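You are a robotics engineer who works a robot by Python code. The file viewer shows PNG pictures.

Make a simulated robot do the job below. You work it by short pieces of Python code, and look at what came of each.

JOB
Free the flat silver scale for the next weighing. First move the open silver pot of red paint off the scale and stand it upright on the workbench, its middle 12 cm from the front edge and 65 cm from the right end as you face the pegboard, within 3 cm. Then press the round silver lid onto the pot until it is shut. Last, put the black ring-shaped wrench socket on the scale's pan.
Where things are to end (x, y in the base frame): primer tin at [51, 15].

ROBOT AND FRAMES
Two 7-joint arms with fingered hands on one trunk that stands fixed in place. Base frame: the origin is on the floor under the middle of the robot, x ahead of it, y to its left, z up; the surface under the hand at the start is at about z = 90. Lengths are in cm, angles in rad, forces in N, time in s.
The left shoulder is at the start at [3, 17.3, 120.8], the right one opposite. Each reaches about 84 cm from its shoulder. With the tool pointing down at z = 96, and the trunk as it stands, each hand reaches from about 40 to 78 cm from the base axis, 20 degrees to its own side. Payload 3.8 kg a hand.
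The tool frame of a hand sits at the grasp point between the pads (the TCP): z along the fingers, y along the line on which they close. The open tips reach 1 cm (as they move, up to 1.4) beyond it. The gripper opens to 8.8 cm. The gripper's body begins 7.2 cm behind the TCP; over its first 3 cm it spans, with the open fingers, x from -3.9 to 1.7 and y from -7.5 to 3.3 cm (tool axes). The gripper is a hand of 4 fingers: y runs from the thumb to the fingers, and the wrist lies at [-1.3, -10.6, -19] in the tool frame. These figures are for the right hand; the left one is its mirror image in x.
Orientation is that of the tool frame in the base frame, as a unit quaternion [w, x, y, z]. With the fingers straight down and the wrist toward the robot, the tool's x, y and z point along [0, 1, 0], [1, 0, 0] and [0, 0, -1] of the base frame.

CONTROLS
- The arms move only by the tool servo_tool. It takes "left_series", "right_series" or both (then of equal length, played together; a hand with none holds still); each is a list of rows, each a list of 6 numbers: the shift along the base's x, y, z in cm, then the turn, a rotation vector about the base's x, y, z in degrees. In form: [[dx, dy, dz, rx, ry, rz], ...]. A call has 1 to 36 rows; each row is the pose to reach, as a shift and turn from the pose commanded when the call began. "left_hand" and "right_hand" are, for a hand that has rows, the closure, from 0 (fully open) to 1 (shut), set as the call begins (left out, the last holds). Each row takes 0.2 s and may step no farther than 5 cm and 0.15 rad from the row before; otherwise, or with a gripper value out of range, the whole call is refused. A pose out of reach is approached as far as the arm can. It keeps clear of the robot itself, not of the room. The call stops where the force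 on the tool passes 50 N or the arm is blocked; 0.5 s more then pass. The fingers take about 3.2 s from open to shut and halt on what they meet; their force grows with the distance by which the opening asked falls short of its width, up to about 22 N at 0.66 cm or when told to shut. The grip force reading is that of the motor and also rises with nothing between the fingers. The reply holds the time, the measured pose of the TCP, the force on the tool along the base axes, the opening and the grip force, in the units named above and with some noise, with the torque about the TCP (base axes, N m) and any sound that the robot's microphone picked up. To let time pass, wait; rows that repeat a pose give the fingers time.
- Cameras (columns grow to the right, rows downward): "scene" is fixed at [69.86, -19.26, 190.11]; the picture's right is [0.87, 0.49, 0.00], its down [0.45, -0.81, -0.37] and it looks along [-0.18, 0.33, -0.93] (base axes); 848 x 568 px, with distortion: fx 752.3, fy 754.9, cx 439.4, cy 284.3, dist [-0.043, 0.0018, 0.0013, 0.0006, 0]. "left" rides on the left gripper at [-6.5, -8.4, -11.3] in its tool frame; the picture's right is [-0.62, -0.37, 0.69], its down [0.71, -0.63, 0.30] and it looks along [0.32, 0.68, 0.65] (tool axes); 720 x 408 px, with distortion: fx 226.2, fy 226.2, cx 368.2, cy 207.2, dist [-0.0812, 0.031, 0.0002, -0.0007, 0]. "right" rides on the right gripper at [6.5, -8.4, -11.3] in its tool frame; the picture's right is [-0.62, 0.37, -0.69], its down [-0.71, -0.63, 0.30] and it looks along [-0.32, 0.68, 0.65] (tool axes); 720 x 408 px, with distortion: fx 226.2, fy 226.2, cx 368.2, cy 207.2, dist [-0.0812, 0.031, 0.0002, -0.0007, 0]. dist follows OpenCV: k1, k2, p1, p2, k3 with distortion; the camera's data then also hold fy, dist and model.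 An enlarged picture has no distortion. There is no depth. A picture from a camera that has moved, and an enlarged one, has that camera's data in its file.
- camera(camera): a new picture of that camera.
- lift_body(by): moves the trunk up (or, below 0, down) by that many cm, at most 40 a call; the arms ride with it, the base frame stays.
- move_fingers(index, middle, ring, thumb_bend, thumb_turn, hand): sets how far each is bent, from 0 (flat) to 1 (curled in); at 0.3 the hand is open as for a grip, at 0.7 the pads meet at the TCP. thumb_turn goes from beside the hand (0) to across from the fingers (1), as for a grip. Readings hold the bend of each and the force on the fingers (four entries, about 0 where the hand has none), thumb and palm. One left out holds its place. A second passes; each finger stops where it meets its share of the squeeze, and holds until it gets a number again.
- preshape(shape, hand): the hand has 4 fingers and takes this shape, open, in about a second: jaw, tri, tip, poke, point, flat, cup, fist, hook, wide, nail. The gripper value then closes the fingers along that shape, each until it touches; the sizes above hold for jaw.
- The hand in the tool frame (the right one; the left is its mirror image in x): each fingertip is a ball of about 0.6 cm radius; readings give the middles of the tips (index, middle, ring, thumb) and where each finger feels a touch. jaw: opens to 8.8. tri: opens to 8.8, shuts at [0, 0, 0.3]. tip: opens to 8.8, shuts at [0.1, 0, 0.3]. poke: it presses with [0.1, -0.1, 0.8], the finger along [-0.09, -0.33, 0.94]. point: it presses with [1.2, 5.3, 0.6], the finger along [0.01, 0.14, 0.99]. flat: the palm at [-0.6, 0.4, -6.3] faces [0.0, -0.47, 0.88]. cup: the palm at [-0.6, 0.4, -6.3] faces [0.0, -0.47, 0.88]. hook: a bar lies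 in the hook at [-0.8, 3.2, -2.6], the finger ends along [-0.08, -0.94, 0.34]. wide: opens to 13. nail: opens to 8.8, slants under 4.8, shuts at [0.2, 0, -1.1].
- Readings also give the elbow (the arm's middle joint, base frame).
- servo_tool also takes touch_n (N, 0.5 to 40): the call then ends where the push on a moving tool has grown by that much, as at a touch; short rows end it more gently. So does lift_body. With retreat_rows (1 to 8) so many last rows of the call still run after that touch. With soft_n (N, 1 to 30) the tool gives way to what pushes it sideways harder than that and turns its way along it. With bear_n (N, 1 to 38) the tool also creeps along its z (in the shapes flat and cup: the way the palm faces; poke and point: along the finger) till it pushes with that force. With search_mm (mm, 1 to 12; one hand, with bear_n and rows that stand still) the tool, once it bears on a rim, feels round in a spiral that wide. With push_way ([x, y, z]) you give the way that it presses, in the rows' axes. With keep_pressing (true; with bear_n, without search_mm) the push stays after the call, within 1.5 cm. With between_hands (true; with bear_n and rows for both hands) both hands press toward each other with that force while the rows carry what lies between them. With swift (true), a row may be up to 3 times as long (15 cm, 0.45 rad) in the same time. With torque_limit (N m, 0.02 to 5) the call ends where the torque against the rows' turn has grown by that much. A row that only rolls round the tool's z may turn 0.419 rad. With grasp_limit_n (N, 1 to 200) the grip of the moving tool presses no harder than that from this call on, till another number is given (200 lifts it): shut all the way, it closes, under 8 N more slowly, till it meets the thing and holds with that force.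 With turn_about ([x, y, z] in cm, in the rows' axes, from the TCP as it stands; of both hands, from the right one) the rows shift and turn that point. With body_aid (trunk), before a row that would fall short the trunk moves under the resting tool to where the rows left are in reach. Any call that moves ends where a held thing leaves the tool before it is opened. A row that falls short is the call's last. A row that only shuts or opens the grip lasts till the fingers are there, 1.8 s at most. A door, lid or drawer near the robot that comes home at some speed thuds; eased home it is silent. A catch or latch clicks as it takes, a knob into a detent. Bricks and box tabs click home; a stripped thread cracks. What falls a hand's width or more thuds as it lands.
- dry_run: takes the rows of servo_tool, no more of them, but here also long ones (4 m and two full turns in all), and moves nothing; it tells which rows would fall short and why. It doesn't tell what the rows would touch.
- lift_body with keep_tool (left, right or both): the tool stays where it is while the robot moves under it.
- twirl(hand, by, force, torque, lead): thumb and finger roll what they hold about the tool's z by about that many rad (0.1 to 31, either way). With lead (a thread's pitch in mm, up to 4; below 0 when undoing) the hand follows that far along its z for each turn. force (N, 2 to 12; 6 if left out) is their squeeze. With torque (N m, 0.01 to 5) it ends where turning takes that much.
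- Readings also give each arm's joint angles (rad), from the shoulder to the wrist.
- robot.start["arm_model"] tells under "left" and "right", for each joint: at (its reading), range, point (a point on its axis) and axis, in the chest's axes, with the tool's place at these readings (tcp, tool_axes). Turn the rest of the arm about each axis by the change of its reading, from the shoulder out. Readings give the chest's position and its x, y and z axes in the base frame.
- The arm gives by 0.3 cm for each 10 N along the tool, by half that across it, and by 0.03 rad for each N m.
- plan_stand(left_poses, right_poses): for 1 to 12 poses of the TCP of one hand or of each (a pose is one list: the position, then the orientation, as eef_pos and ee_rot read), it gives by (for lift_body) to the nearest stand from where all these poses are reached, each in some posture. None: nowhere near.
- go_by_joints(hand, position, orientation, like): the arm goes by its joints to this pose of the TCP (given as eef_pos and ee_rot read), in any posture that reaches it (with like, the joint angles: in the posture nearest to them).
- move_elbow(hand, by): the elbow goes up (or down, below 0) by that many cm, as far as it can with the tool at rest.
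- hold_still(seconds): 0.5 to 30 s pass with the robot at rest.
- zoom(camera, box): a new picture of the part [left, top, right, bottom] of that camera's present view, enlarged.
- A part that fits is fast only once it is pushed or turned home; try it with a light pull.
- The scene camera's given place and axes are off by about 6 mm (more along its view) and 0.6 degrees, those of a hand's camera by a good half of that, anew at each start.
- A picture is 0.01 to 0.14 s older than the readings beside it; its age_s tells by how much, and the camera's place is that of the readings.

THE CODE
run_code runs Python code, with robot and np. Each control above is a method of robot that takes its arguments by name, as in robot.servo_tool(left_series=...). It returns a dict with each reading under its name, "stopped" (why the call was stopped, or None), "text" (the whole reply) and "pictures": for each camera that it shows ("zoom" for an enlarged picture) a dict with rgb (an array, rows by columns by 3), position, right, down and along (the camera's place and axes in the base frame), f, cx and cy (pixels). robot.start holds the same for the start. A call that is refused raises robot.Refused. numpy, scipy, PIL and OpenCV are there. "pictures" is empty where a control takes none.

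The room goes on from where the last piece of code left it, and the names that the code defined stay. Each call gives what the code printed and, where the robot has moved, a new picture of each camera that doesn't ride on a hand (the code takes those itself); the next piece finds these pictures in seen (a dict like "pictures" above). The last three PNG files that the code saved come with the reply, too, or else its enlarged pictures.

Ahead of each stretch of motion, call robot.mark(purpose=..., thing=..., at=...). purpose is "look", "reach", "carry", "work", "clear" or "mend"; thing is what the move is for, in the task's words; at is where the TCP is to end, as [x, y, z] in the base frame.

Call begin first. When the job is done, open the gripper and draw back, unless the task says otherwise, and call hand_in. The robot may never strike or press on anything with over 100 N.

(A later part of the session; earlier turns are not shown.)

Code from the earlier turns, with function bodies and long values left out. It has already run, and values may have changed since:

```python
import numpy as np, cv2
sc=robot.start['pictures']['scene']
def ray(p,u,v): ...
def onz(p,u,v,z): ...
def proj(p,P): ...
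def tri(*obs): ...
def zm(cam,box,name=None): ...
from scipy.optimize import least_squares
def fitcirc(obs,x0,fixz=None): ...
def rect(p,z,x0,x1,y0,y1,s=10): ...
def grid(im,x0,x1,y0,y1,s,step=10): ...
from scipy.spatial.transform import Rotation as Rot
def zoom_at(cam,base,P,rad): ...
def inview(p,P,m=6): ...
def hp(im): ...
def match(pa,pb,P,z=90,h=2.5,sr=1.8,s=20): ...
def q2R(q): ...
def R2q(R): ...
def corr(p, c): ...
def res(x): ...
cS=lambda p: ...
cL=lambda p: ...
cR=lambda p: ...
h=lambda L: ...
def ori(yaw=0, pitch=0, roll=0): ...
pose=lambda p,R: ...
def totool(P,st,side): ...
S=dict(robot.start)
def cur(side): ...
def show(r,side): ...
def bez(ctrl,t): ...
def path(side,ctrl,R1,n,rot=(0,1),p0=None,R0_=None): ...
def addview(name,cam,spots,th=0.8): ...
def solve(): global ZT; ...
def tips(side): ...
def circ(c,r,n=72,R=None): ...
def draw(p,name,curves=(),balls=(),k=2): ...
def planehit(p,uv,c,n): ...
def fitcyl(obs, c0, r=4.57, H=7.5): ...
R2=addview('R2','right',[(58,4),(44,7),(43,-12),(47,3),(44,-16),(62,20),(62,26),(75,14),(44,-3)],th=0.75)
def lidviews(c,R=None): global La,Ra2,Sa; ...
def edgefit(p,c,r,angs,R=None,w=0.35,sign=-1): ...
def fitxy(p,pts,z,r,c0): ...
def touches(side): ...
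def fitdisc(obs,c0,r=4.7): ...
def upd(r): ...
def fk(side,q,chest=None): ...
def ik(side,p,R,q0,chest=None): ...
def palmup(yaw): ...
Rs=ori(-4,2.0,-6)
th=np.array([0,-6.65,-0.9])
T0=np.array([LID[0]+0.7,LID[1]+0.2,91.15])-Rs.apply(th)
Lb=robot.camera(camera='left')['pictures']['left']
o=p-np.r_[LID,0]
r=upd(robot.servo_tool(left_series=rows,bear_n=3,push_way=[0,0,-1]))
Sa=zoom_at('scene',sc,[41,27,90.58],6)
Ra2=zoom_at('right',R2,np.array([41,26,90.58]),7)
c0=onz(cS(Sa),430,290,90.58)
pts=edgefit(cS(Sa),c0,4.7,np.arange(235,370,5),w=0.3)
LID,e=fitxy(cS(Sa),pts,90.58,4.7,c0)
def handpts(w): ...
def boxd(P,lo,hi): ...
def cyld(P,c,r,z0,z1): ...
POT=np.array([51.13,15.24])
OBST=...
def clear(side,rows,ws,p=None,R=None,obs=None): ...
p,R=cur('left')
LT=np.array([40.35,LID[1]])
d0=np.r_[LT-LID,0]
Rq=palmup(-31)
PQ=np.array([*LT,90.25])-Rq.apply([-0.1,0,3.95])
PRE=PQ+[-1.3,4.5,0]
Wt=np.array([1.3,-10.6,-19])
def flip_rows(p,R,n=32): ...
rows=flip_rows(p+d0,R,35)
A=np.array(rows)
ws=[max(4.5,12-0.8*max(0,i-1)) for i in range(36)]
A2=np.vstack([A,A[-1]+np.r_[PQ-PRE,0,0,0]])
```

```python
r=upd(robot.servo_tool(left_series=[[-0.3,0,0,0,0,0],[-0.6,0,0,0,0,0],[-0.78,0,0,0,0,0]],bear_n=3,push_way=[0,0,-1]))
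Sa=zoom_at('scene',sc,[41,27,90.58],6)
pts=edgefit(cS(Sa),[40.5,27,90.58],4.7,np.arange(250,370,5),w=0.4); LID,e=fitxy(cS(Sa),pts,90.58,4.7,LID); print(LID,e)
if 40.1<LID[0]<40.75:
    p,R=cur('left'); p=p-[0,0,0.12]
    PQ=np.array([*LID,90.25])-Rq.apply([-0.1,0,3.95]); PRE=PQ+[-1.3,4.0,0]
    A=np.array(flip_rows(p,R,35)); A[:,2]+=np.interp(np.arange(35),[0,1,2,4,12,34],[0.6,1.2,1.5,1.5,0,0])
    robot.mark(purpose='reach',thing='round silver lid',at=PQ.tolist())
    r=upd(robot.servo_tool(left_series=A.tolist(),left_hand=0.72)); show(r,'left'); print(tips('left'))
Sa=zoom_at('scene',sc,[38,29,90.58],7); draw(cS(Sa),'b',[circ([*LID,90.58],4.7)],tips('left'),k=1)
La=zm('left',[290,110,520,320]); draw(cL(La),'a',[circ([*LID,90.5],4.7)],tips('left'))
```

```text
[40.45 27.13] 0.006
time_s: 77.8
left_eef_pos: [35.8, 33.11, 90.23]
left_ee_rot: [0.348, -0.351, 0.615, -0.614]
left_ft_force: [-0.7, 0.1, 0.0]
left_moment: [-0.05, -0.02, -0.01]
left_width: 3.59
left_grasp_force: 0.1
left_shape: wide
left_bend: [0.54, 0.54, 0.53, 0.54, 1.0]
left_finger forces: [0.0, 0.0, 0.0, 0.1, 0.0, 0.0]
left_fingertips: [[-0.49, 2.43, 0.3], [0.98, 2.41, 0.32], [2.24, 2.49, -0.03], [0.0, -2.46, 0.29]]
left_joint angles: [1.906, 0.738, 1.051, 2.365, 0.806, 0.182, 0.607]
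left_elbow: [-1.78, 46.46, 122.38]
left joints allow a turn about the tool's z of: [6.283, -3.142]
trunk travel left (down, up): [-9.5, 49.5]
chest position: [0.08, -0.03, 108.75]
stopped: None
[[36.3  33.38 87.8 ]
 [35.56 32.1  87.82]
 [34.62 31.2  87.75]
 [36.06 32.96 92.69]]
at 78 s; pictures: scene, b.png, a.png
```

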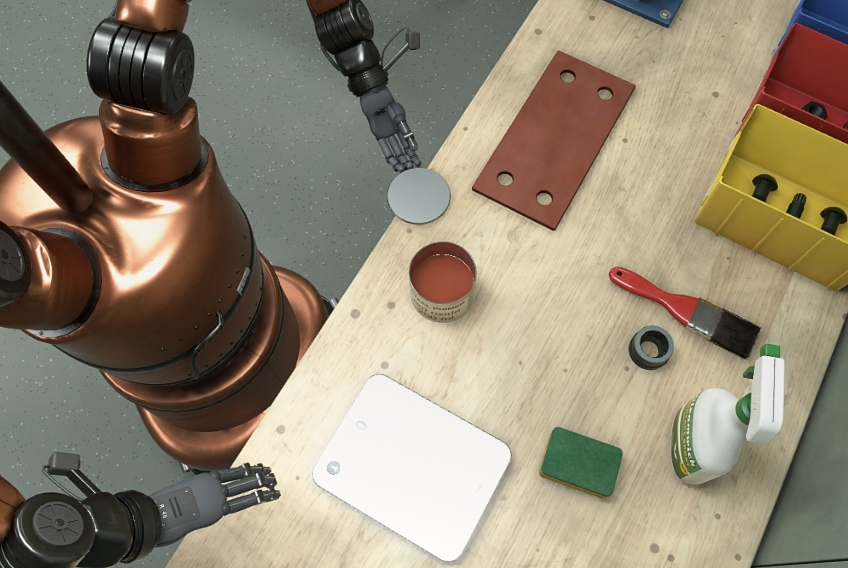

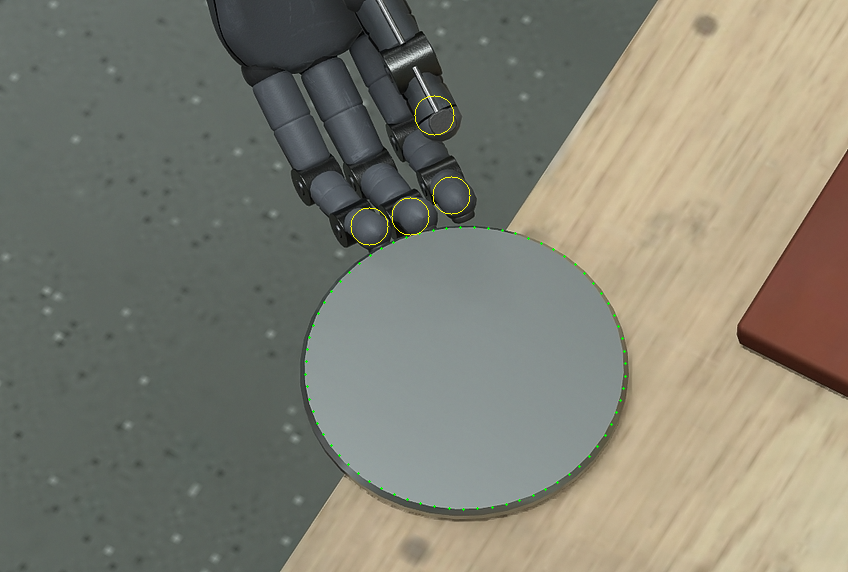

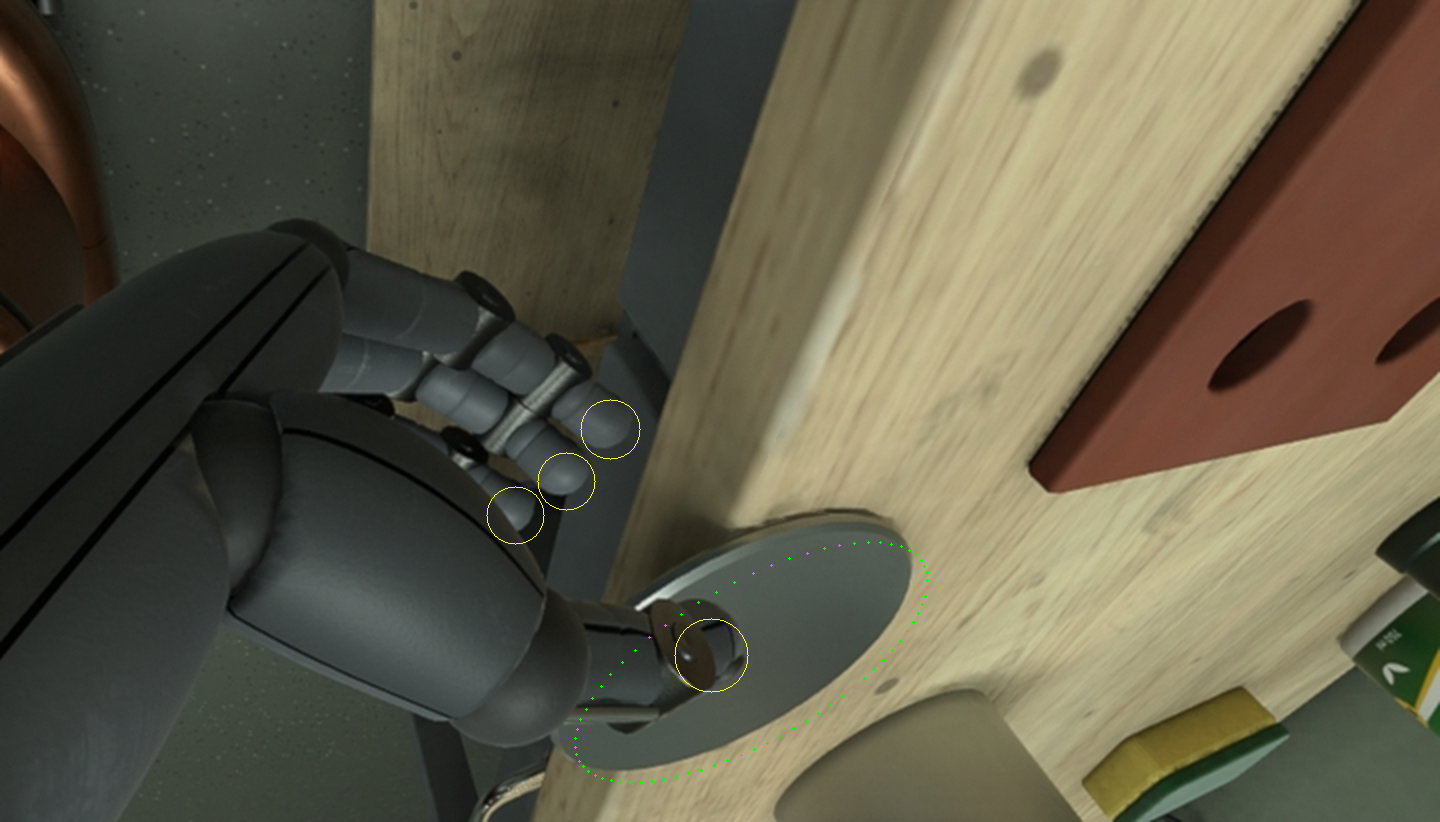

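```python
PQ[2]=90.17
rows=path('left',[PQ+[-0.8,1.0,0],PQ],Rq,6)
r=upd(robot.servo_tool(left_series=rows,left_hand=0.82)); show(r,'left')
Sa=zoom_at('scene',sc,[38,29,90.58],7); draw(cS(Sa),'c',[circ([*LID,90.58],4.7)],tips('left'),k=1)
if r['stopped'] is None and np.linalg.norm(cur('left')[0]-PQ)<0.45 and max(r['left_finger forces'])<0.4:
    r=upd(robot.servo_tool(left_series=[[0,0,0,0,0,0]]*3,left_hand=1.0,grasp_limit_n=13)); show(r,'left'); print(tips('left')); print(touches('left'))
Sa=zoom_at('scene',sc,[38,29,90.58],7); draw(cS(Sa),'b',[circ([*LID,90.58],4.7)],tips('left'),k=1)
La=zm('left',[290,110,520,320]); draw(cL(La),'a',[circ([*LID,90.5],4.7)],tips('left'))
```

```text
time_s: 79.3
left_eef_pos: [36.8, 28.95, 90.18]
left_ee_rot: [0.347, -0.349, 0.616, -0.615]
left_ft_force: [0.6, -0.2, -0.4]
left_moment: [0.02, -0.02, 0.0]
left_width: 2.22
left_grasp_force: 0.1
left_shape: wide
left_bend: [0.59, 0.6, 0.59, 0.6, 1.0]
left_finger forces: [0.0, 0.0, 0.1, 0.1, 0.1, 0.0]
left_fingertips: [[-0.47, 1.76, 0.41], [0.99, 1.64, 0.27], [2.3, 1.84, 0.02], [-0.03, -1.88, 0.28]]
left_joint angles: [1.895, 0.881, 1.159, 2.454, 0.831, -0.052, 0.585]
left_elbow: [-2.15, 47.92, 118.34]
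left joints allow a turn about the tool's z of: [0.349, -3.316]
trunk travel left (down, up): [-9.5, 49.5]
chest position: [0.09, -0.03, 108.75]
stopped: None
time_s: 81.1
left_eef_pos: [36.79, 28.98, 90.16]
left_ee_rot: [0.347, -0.35, 0.616, -0.615]
left_ft_force: [-0.3, -0.5, 0.2]
left_mean force: [-0.18, 0.0, 0.28]
left_moment: [0.06, 0.0, -0.03]
left_width: 0.0
left_grasp_force: 12.9
left_shape: wide
left_bend: [0.68, 0.71, 0.71, 0.69, 1.0]
left_finger forces: [8.6, 1.9, 2.6, 0.0, 13.3, 0.1]
left_fingertips: [[-0.64, 0.31, 0.4], [0.86, 0.37, 0.23], [2.29, 0.25, 0.14], [-0.15, -0.9, 0.31]]
left_touch: [[-0.77, -0.05, 0.41], [0.9, 0.09, 0.22], [2.3, -0.13, 0.17], [-0.09, -0.45, 0.29]]
left_joint angles: [1.895, 0.881, 1.159, 2.454, 0.831, -0.052, 0.585]
left_elbow: [-2.15, 47.92, 118.34]
left joints allow a turn about the tool's z of: [0.349, -3.316]
trunk travel left (down, up): [-9.5, 49.5]
chest position: [0.09, -0.03, 108.75]
stopped: None
[[37.46 29.32 89.85]
 [36.54 28.12 89.79]
 [35.73 26.94 89.92]
 [37.14 28.95 91.06]]
[array([37.54, 29.43, 90.21]), array([36.52, 28.09, 90.07]), array([35.75, 26.92, 90.3 ]), array([37.09, 28.91, 90.61])]
at 81 s; pictures: scene, c.png, b.png, a.png
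```

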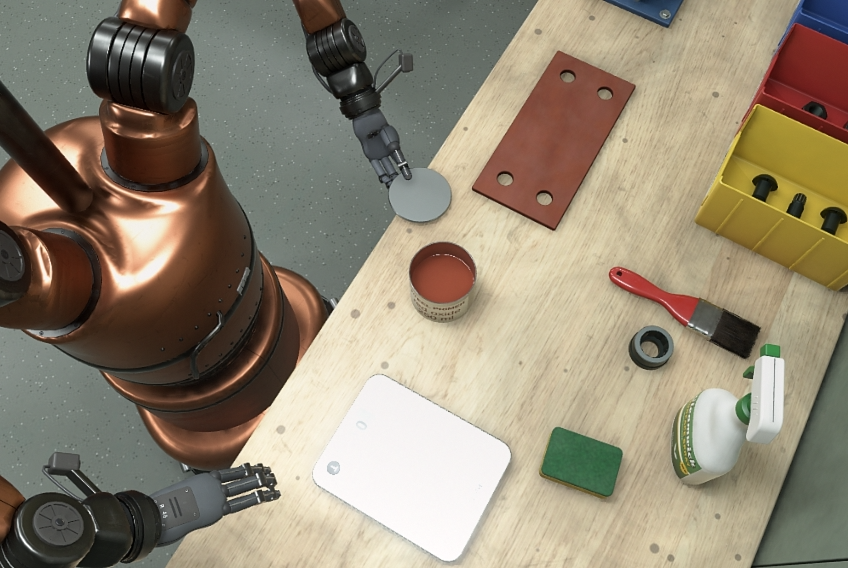

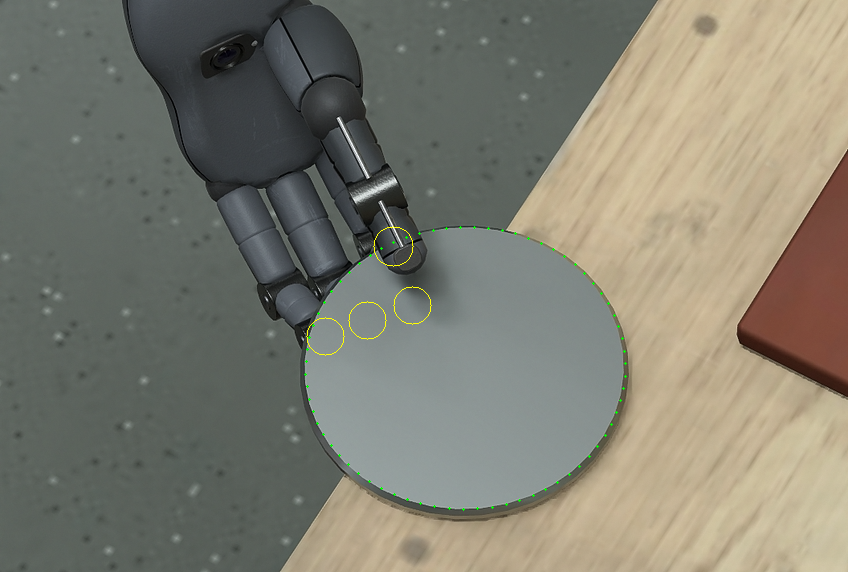

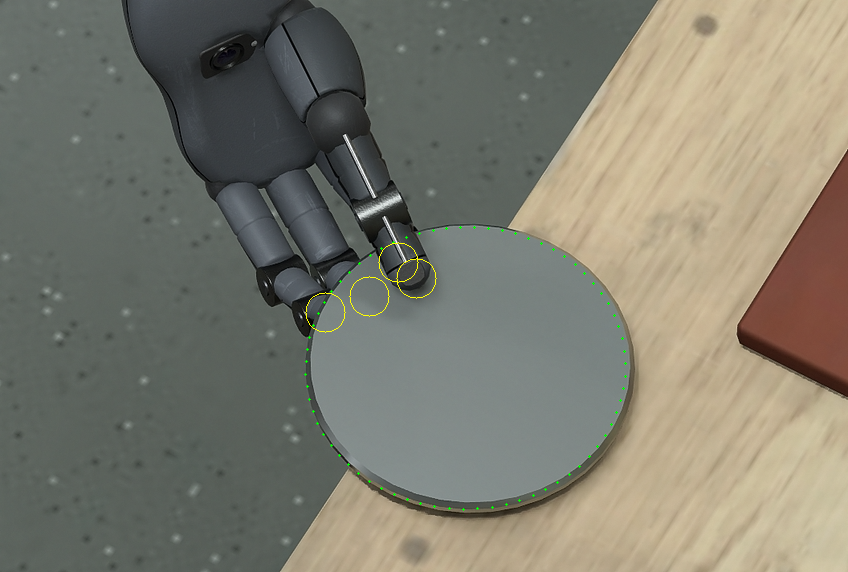

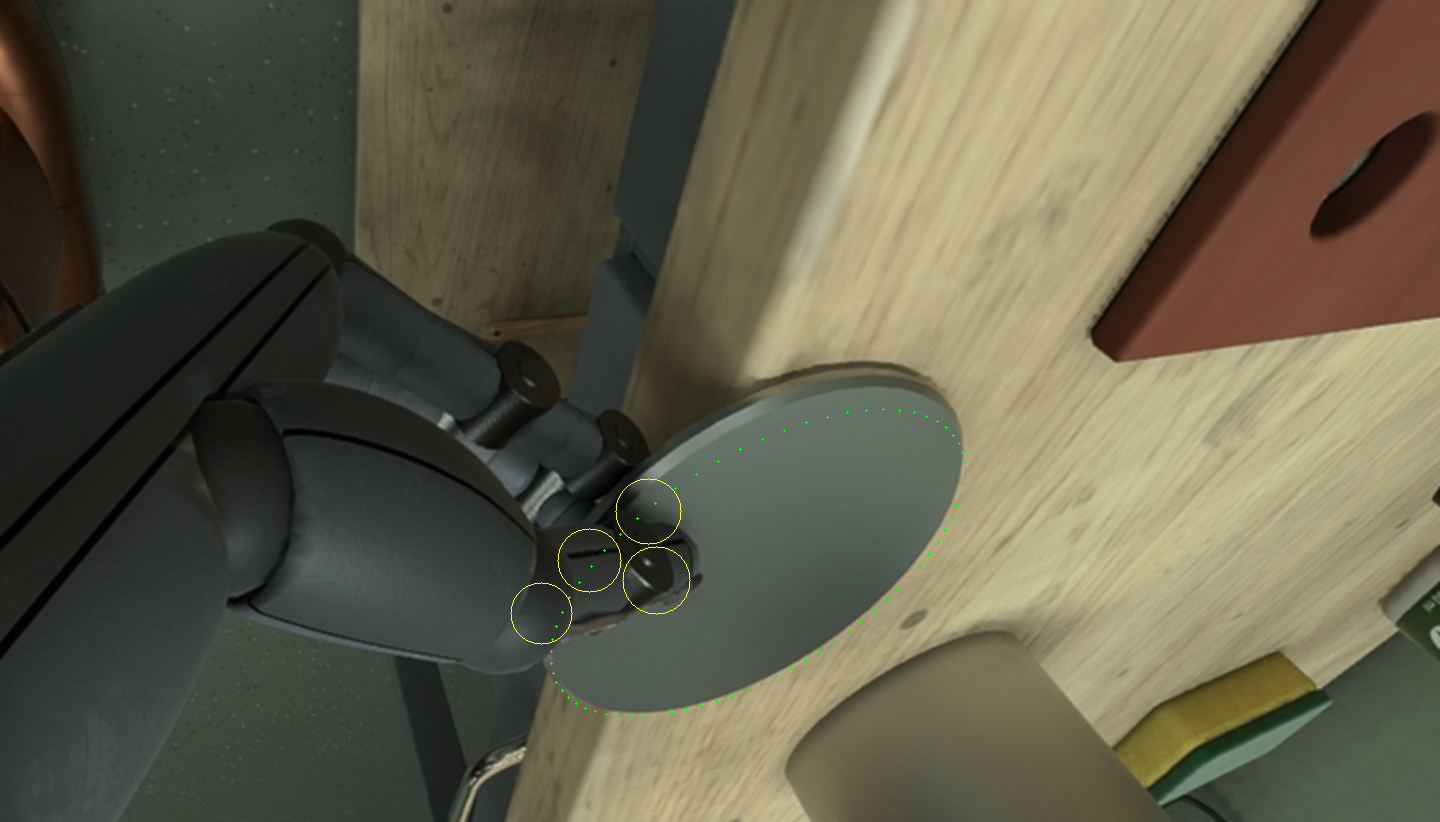

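```python
Ra2=zoom_at('right',R2,np.array([41,26,90.58]),7); draw(cR(Ra2),'c',[circ([*LID,90.58],4.7)])
pts=edgefit(cS(Sa),[40.5,27.3,90.58],4.7,np.arange(-160,120,5),w=0.3); print(fitdisc([(cS(Sa),pts)],[40.5,27.2,90.7])); c,e=fitxy(cS(Sa),pts,90.8,4.7,LID); print(c,e)
p,R=cur('left'); lid_t=R.inv().apply(np.r_[c,90.65]-p); print(lid_t)
Rz=palmup(-50); u=Rz.apply([0,0,1])
OFF=2.3; PL=np.r_[POT-OFF*u[:2],98.0]-Rz.apply(lid_t); print(PL)
rows=path('left',[p+[0,0,11],p+[1,0,14],PL+[-3,3,4],PL+[0,0,1.8]],Rz,17,rot=(0.1,0.8))
print(np.array(rows)[:,:3]+p); print(robot.dry_run(left_series=rows)['text']); print(clear('left',np.array(rows),[0.3]))
print([round(float(cyld(p+row[:3]+(Rot.from_rotvec(np.radians(row[3:]))*R).apply(lid_t)+circ([0,0,-.5],4.85),POT,4.6,90,97.5).min()),1) for row in np.array(rows)])
```

```text
(array([40.51, 27.29, 90.64,  0.  ,  0.04]), np.float64(0.007))
[40.55 27.18] 0.064
[-0.39 -0.5   4.14]
[46.69 19.92 97.5 ]
[[ 36.79  28.98  90.36]
 [ 36.79  28.98  90.94]
 [ 36.8   28.98  91.89]
 [ 36.83  28.97  93.18]
 [ 36.9   28.94  94.76]
 [ 37.06  28.86  96.56]
 [ 37.41  28.63  98.51]
 [ 38.16  28.06 100.37]
 [ 39.48  26.93 101.55]
 [ 41.01  25.52 101.78]
 [ 42.43  24.16 101.51]
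 [ 43.68  22.93 101.04]
 [ 44.74  21.88 100.52]
 [ 45.58  21.03 100.04]
 [ 46.19  20.42  99.64]
 [ 46.56  20.05  99.38]
 [ 46.69  19.92  99.3 ]]
every row is in reach
left fingertips at the last pose, as now bent (base frame): [[47.6, 20.1, 99.1], [46.2, 19.2, 99.0], [45.1, 18.4, 99.1], [47.1, 19.8, 100.3]]
{'bench': [0.8, 0.9, 1.2, 2.1, 3.5, 4.7, 6.0, 7.0, 7.6, 7.5, 7.2, 6.7, 6.2, 5.7, 5.3, 5.1, 5.0], 'pot': [13.6, 13.6, 13.6, 13.6, 13.5, 13.4, 13.0, 12.2, 10.8, 8.9, 6.9, 5.2, 3.6, 2.3, 1.4, 0.8, 0.6]}
[6.5, 6.5, 6.5, 6.4, 6.3, 6.1, 5.7, 5.5, 5.0, 4.4, 4.0, 3.5, 3.0, 2.5, 2.1, 1.9, 1.8]
at 81 s; pictures: scene, c.png
```

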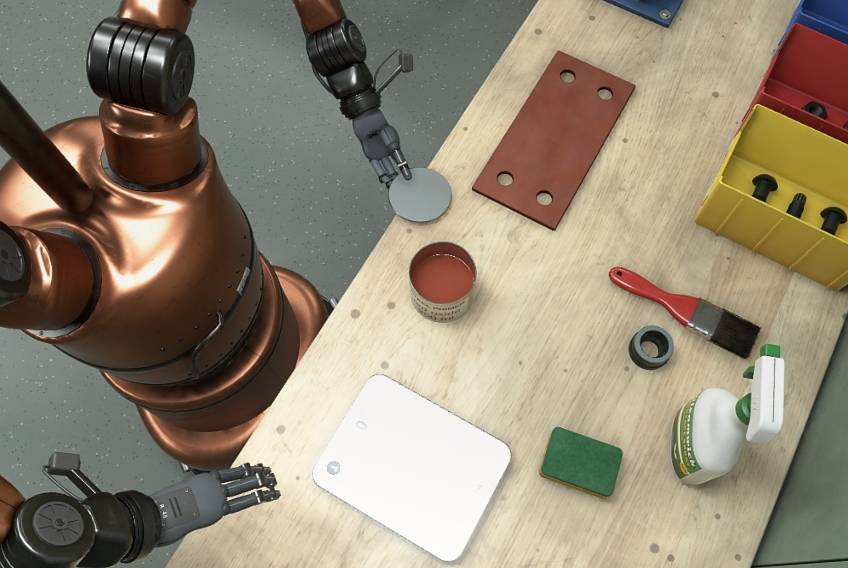

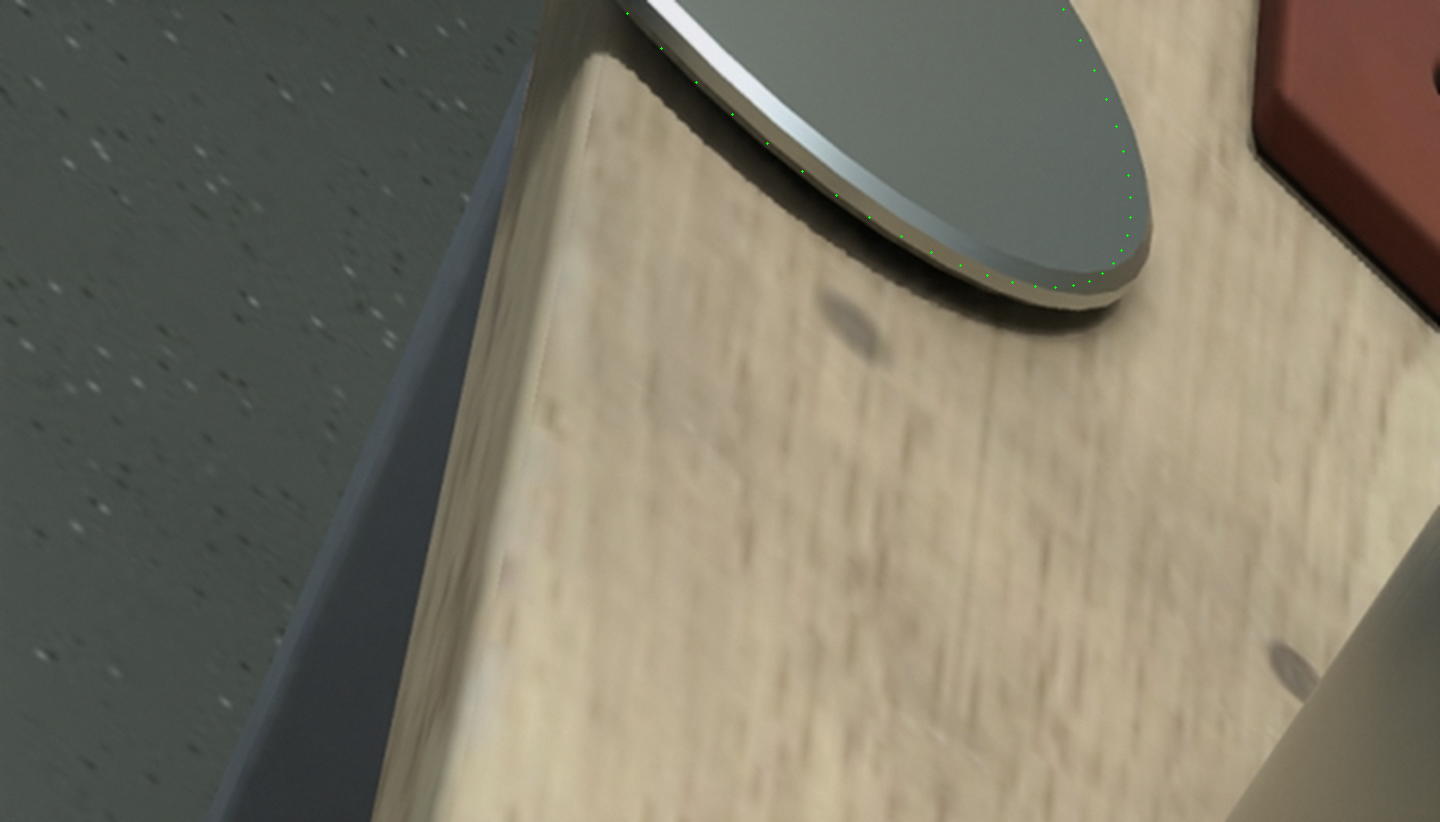

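```python
robot.mark(purpose='carry',thing='round silver lid',at=PL.tolist())
r=upd(robot.servo_tool(left_series=rows)); show(r,'left'); print(tips('left')); print(touches('left'))
def potviews(c,R=None):
    global La,Sa,Ra2
    La=zm('left',[290,110,520,320]); Sa=zoom_at('scene',sc,[*POT+[-1,1],98],6); Ra2=zm('right',[305,0,395,80])
    cs=[circ(c,4.7,R=R),circ([*POT,97.55],4.59,n=36)]
    draw(cL(La),'a',cs,tips('left')); draw(cS(Sa),'b',cs,tips('left'),k=1); draw(cR(Ra2),'c',cs,tips('left'))
p,R=cur('left'); c=p+R.apply(lid_t); print(c); potviews(c)
```

```text
time_s: 85.0
left_eef_pos: [46.86, 19.99, 99.41]
left_ee_rot: [-0.241, 0.239, -0.665, 0.665]
left_ft_force: [-1.0, 0.3, 0.0]
left_moment: [-0.03, 0.01, 0.05]
left_width: 0.0
left_grasp_force: 13.5
left_shape: wide
left_bend: [0.67, 0.71, 0.72, 0.69, 1.0]
left_finger forces: [9.9, 2.6, 1.2, 0.0, 12.5, 0.0]
left_fingertips: [[-0.11, 0.55, 0.4], [0.86, 0.37, 0.23], [2.28, 0.12, -0.04], [-0.02, -0.67, 0.19]]
left_touch: [[-0.2, 0.17, 0.43], [0.7, 0.05, 0.19], [2.16, -0.38, -0.01], [0.12, -0.38, 0.22]]
left_joint angles: [1.232, 0.518, 0.93, 2.189, 0.606, 0.323, 1.164]
left_elbow: [11.54, 41.29, 128.7]
left joints allow a turn about the tool's z of: [6.283, -2.793]
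trunk travel left (down, up): [-9.5, 49.5]
chest position: [0.1, -0.04, 108.76]
stopped: None
[[ 47.2   19.75  98.86]
 [ 46.35  19.26  99.04]
 [ 45.08  18.56  99.28]
 [ 46.99  19.86 100.08]]
[array([47.29, 19.79, 99.24]), array([46.44, 19.4 , 99.36]), array([45.19, 18.62, 99.78]), array([46.91, 19.74, 99.79])]
[49.81 17.05 99.92]
at 85 s; pictures: scene, a.png, b.png, c.png
```

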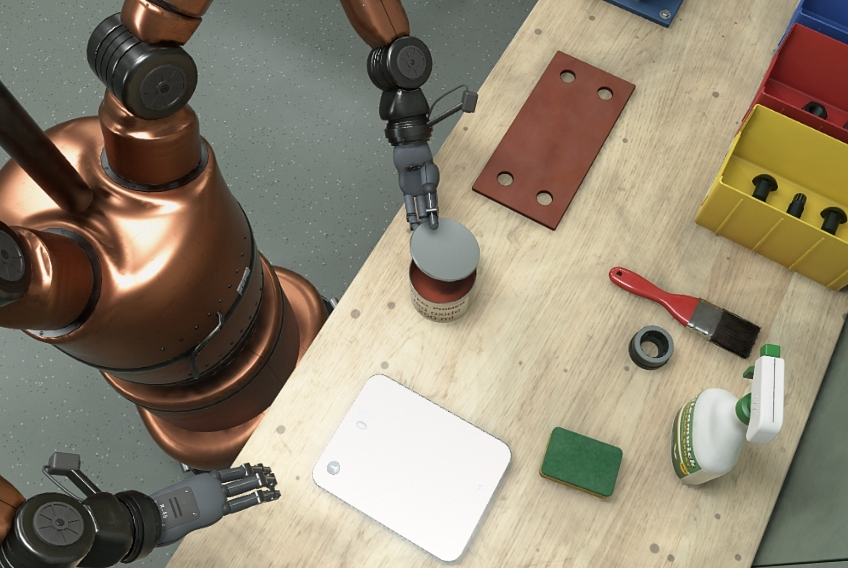

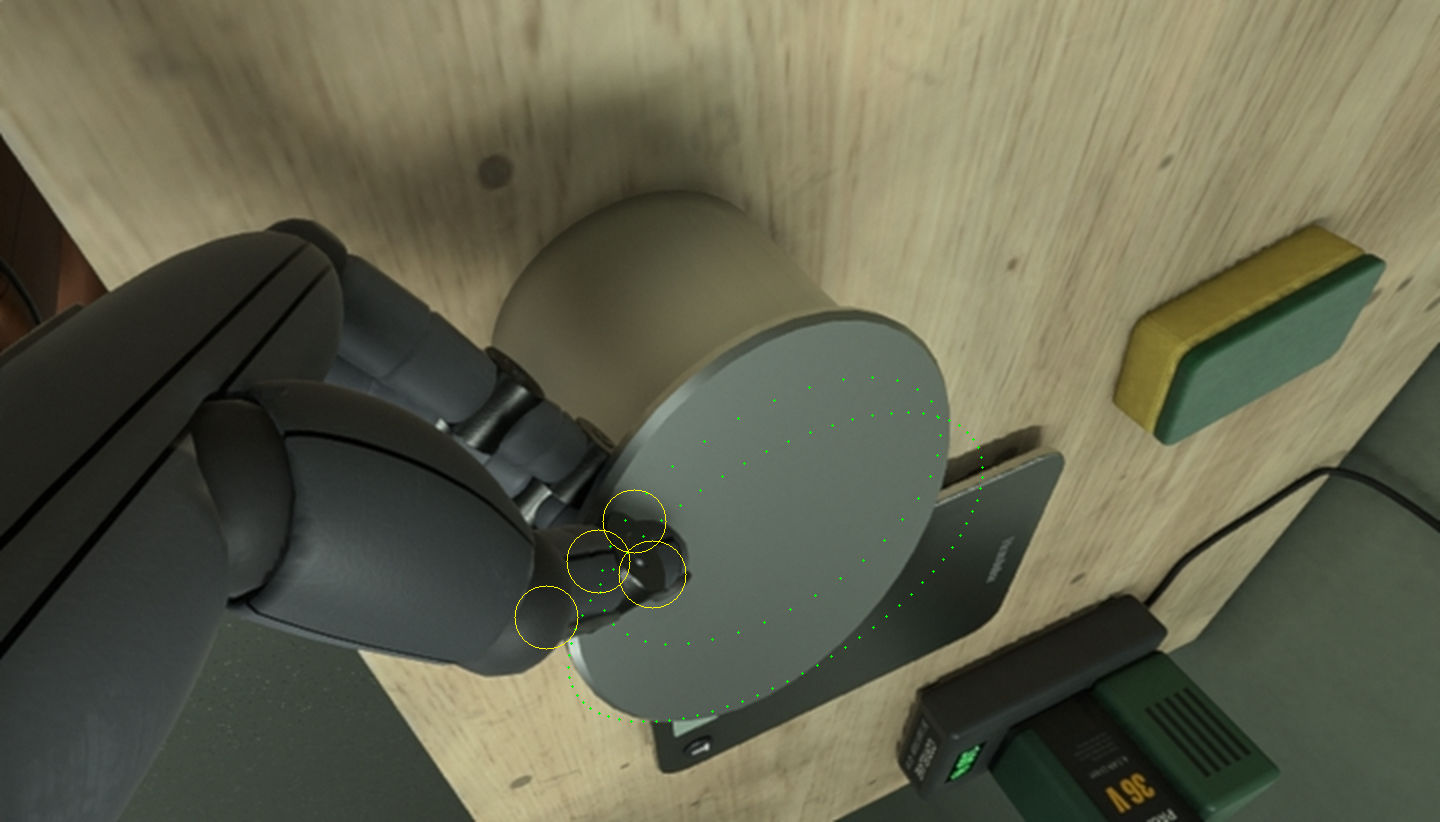

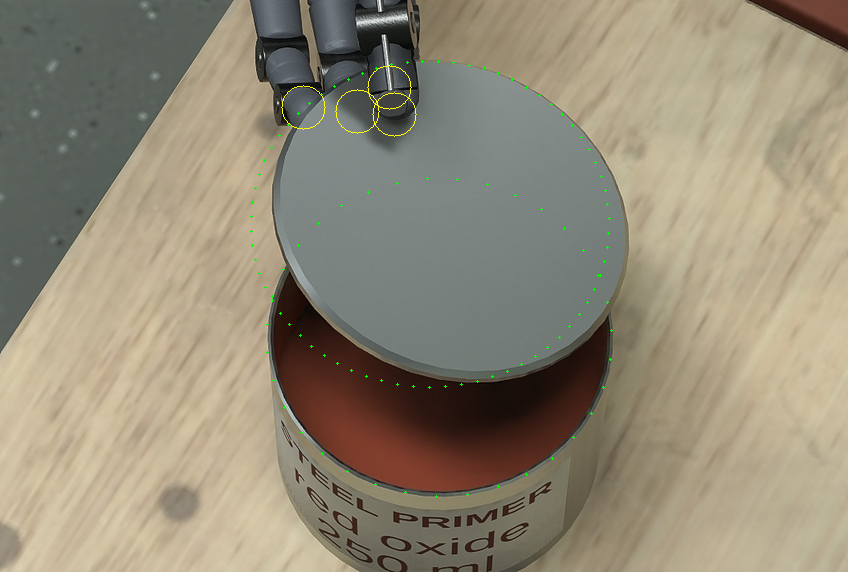

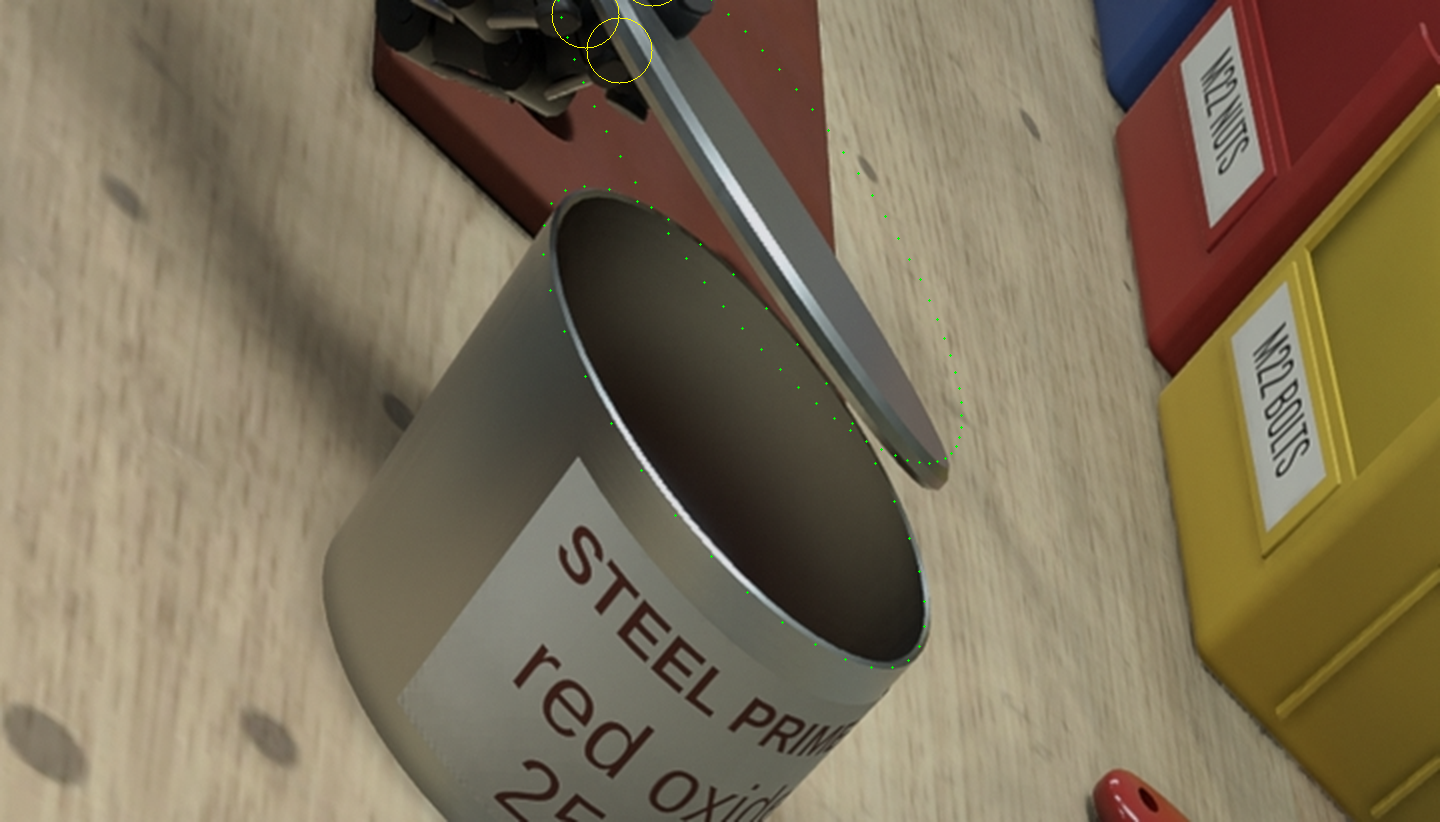

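```python
sS=[(281,195),(300,260),(340,312),(400,353),(480,371),(540,358),(590,322),(622,250),(612,180),(560,105),(480,66),(310,105),(287,150)]
sR=h([(700,130),(770,232),(850,350),(915,440),(943,462),(900,360),(835,252),(760,137)])
sL=h([(850,321),(920,350),(948,430),(925,530),(850,632),(750,698),(660,717),(600,685),(720,375),(650,445),(790,333)])
x,e=fitdisc([(cS(Sa),sS),(cR(Ra2),sR)],c+[0.3,0.1,0]); print(x[:3],np.degrees(np.arctan(x[3:])),e)
def fitdisc2(obs,x0,r=4.7):
    from scipy.spatial import cKDTree
    def res(x):
        n=np.array([x[3],x[4],1.]); n/=np.linalg.norm(n); ax=np.cross([0,0,1],n); Rn=Rot.from_rotvec(ax/(np.linalg.norm(ax)+1e-12)*np.arccos(n[2])); out=[]
        for p,pts in obs:
            uv=proj(p,circ(x[:3],r,721,Rn)); sc_=((x[:3]-p['position'])@p['along'])/p['f']
            for q in pts:
                i=min(np.argmin(np.linalg.norm(uv-q,axis=1)),719); t=uv[i+1]-uv[i]; t/=np.linalg.norm(t); d=np.array(q)-uv[i]; out.append((t[0]*d[1]-t[1]*d[0])*sc_)
        return np.array(out)
    s=least_squares(res,x0,diff_step=None,loss='soft_l1',f_scale=0.04); return s.x,np.round(np.std(s.fun),3)
x,e=fitdisc2([(cS(Sa),sS),(cR(Ra2),sR)],np.r_[c+[0.3,0.1,0],0.17,0.2]); print(x[:3],np.degrees(np.arctan(x[3:])),e)
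x2,e=fitdisc2([(cL(La),sL)],x); print(x2[:3],np.degrees(np.arctan(x2[3:])),e)
n=np.r_[x[3:],1]; n/=np.linalg.norm(n); ax=np.cross(n,[0,0,1]); Rfix=Rot.from_rotvec(ax/np.linalg.norm(ax)*np.arccos(n[2]))
p,R=cur('left'); lid_t=R.inv().apply(x[:3]-p); print(lid_t,np.degrees(Rfix.as_rotvec()))
Rz=Rfix*R; v=Rz.apply(lid_t); u=v[:2]/np.linalg.norm(v[:2]); print(u)
for OFF in (1.8,2.0,2.2):
    PL=np.r_[POT-OFF*u,98.02]-v
    T=PL+Rz.apply(np.array(S['left_fingertips'])); print(OFF,PL,np.linalg.norm(T[:,:2]-POT,axis=1)-4.59)
```

```text
[50.19 17.72 99.75] [ 8.85 11.86] 0.038
[50.18 17.72 99.75] [ 9.35 11.77] 0.041
[50.18 17.68 99.22] [ 9.19 11.57] 0.034
[-1.11 -0.33  3.87] [11.67 -9.22  0.  ]
[ 0.81 -0.58]
1.8 [46.41 18.63 97.62] [0.8  1.26 2.16 1.05]
2.0 [46.25 18.75 97.62] [1.   1.46 2.36 1.25]
2.2 [46.08 18.87 97.62] [1.2  1.66 2.55 1.45]
at 85 s; pictures: none, as the robot has not moved
```

```python
rows=path('left',[p+[-0.4,-0.6,0],PL+[0,0,1.2],PL+[0,0,0.03]],Rz,9,rot=(0,0.6))
robot.mark(purpose='carry',thing='round silver lid',at=PL.tolist())
r=upd(robot.servo_tool(left_series=rows,touch_n=3)); show(r,'left'); print(tips('left')); print(touches('left'))
p,R=cur('left'); c=p+R.apply(lid_t); print(c); potviews(c)
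```

```text
time_s: 87.3
left_eef_pos: [46.02, 18.84, 97.6]
left_ee_rot: [0.317, -0.159, 0.707, -0.611]
left_ft_force: [0.4, 0.4, 0.9]
left_moment: [-0.02, 0.02, 0.01]
left_width: 0.0
left_grasp_force: 12.6
left_shape: wide
left_bend: [0.67, 0.71, 0.71, 0.69, 1.0]
left_finger forces: [9.7, 2.5, 1.1, 0.0, 13.2, 0.0]
left_fingertips: [[-0.11, 0.55, 0.4], [0.86, 0.37, 0.23], [2.28, 0.12, -0.04], [0.09, -0.76, 0.25]]
left_touch: [[-0.18, 0.21, 0.36], [0.84, 0.09, 0.21], [2.26, -0.29, 0.03], [0.27, -0.45, 0.33]]
left_joint angles: [1.335, 0.62, 1.094, 2.334, 0.557, -0.038, 0.974]
left_elbow: [10.65, 43.74, 126.11]
left joints allow a turn about the tool's z of: [6.283, -3.142]
trunk travel left (down, up): [-9.5, 49.5]
chest position: [0.09, -0.04, 108.76]
stopped: None
[[46.45 18.71 97.08]
 [45.58 18.21 97.01]
 [44.31 17.5  96.91]
 [45.99 18.44 98.3 ]]
[array([46.42, 18.72, 97.42]), array([45.54, 18.18, 97.29]), array([44.3 , 17.37, 97.3 ]), array([45.96, 18.33, 97.95])]
[49.28 16.5  98.  ]
at 87 s; pictures: scene, a.png, b.png, c.png
```

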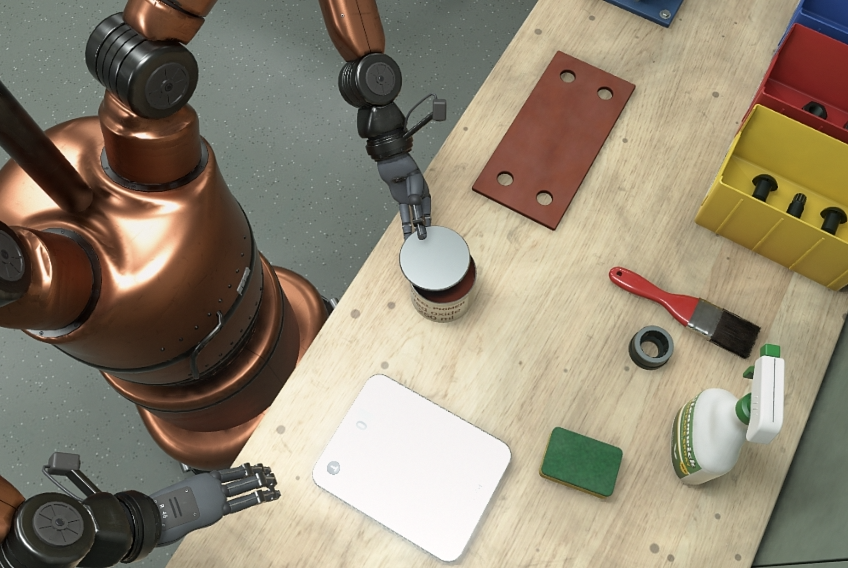

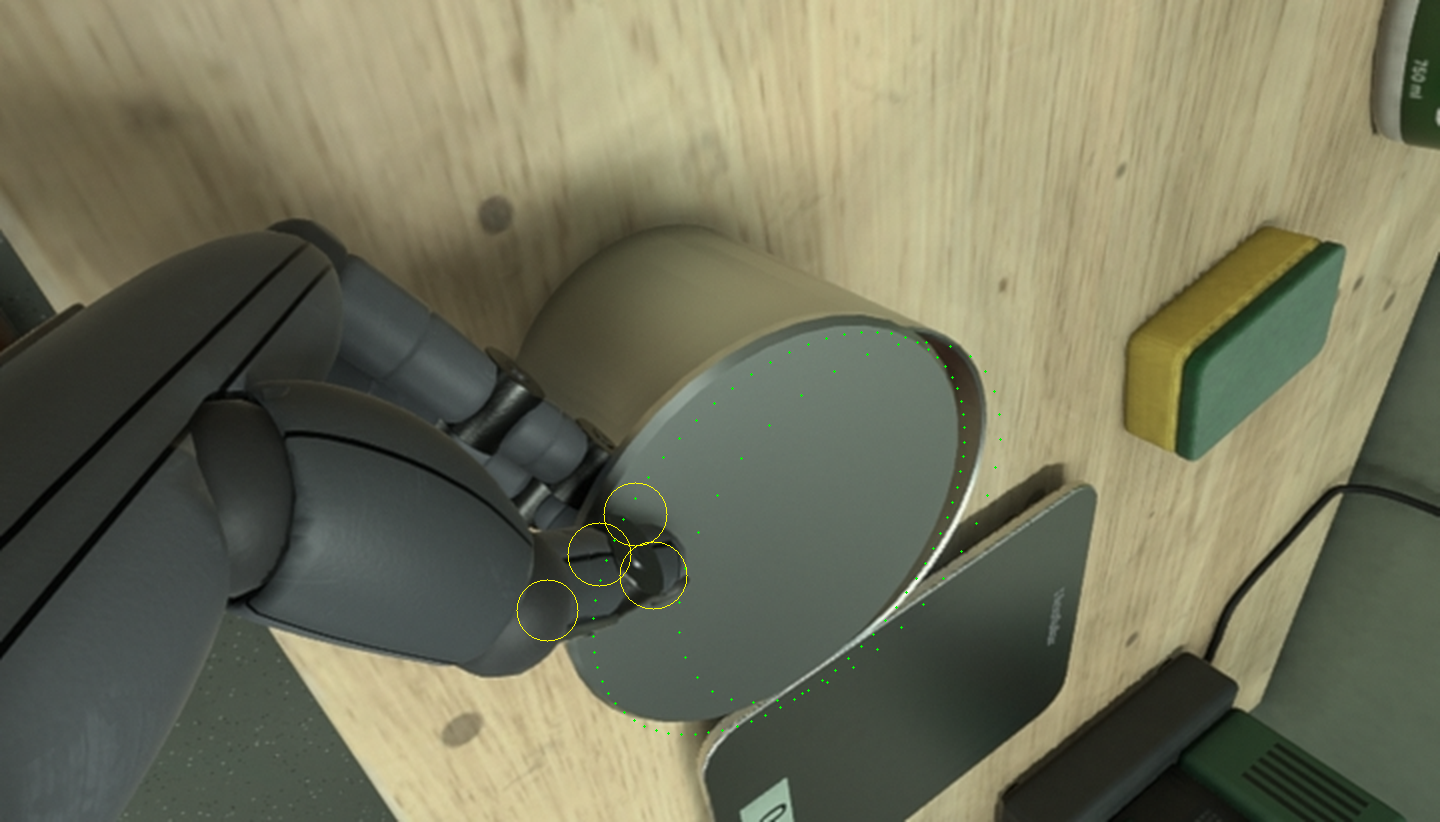

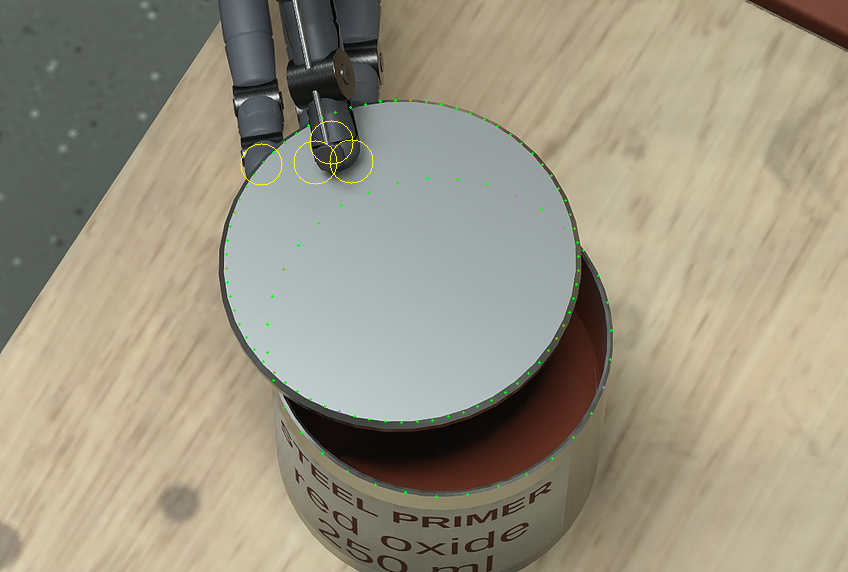

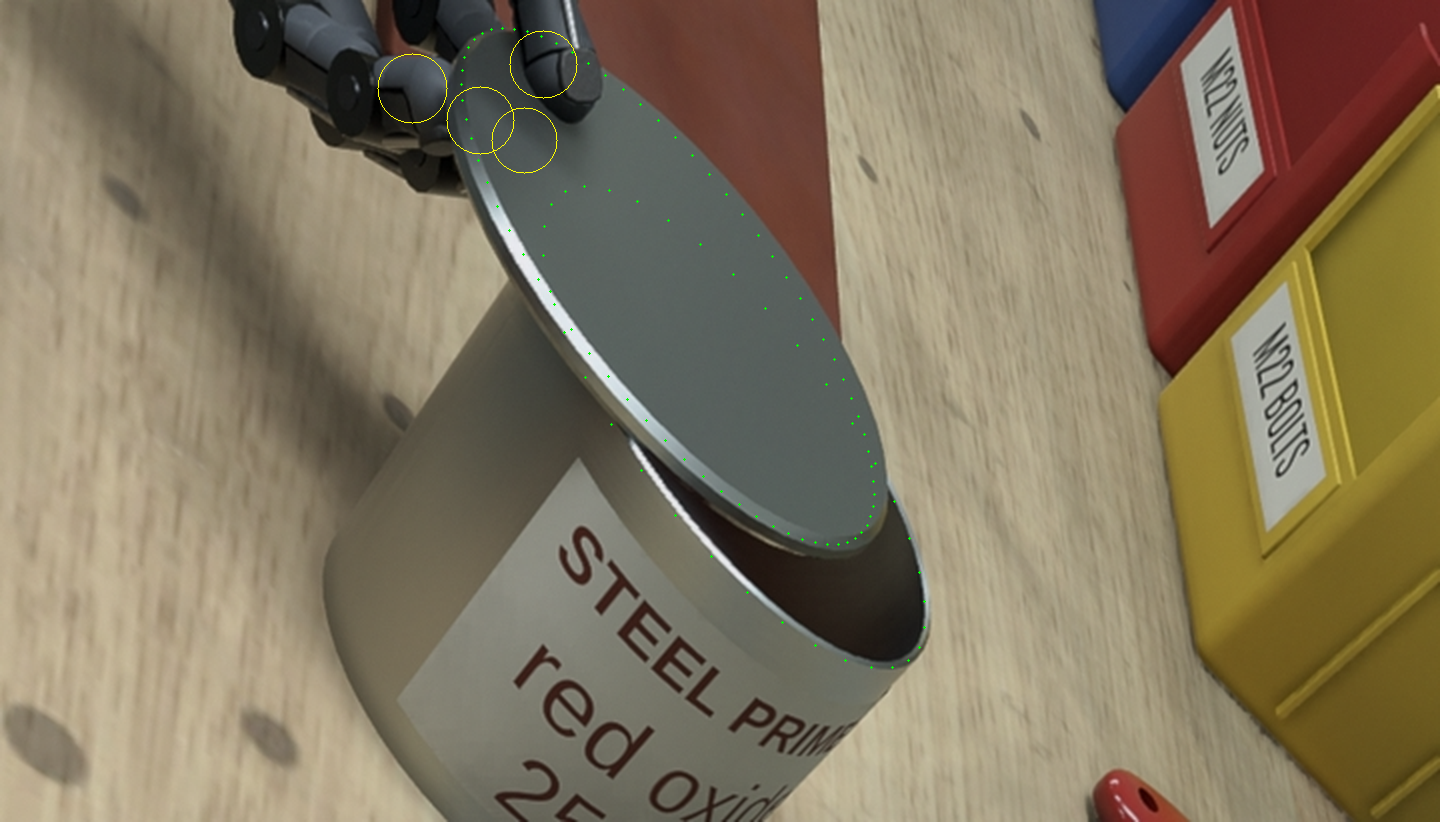

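```python
robot.mark(purpose='clear',thing='round silver lid',at=(p+[-2,2.4,0]).tolist())
r=upd(robot.servo_tool(left_series=[[0,0,0,0,0,0]],left_hand=0.7)); show(r,'left'); print(tips('left')); print(touches('left'))
potviews(c)
```

```text
time_s: 88.7
left_eef_pos: [46.06, 18.85, 97.57]
left_ee_rot: [0.317, -0.159, 0.707, -0.611]
left_ft_force: [0.2, -0.8, 0.2]
left_mean force: [0.02, 0.27, -0.05]
left_moment: [0.01, -0.01, 0.03]
left_width: 3.94
left_grasp_force: 0.1
left_shape: wide
left_bend: [0.52, 0.53, 0.53, 0.52, 1.0]
left_finger forces: [0.0, 0.0, 0.1, 0.1, 0.0, 0.0]
left_fingertips: [[-0.45, 2.6, 0.31], [0.89, 2.46, 0.32], [2.28, 2.43, 0.02], [0.02, -2.71, 0.2]]
left_joint angles: [1.333, 0.62, 1.093, 2.334, 0.555, -0.038, 0.974]
left_elbow: [10.45, 43.56, 126.05]
left joints allow a turn about the tool's z of: [6.283, -3.142]
trunk travel left (down, up): [-9.5, 49.5]
chest position: [0.09, -0.04, 108.76]
stopped: None
[[ 47.02  19.41  95.16]
 [ 46.    18.56  94.95]
 [ 44.76  17.93  94.64]
 [ 45.73  18.14 100.17]]
[]
at 89 s; pictures: scene, a.png, b.png, c.png
```

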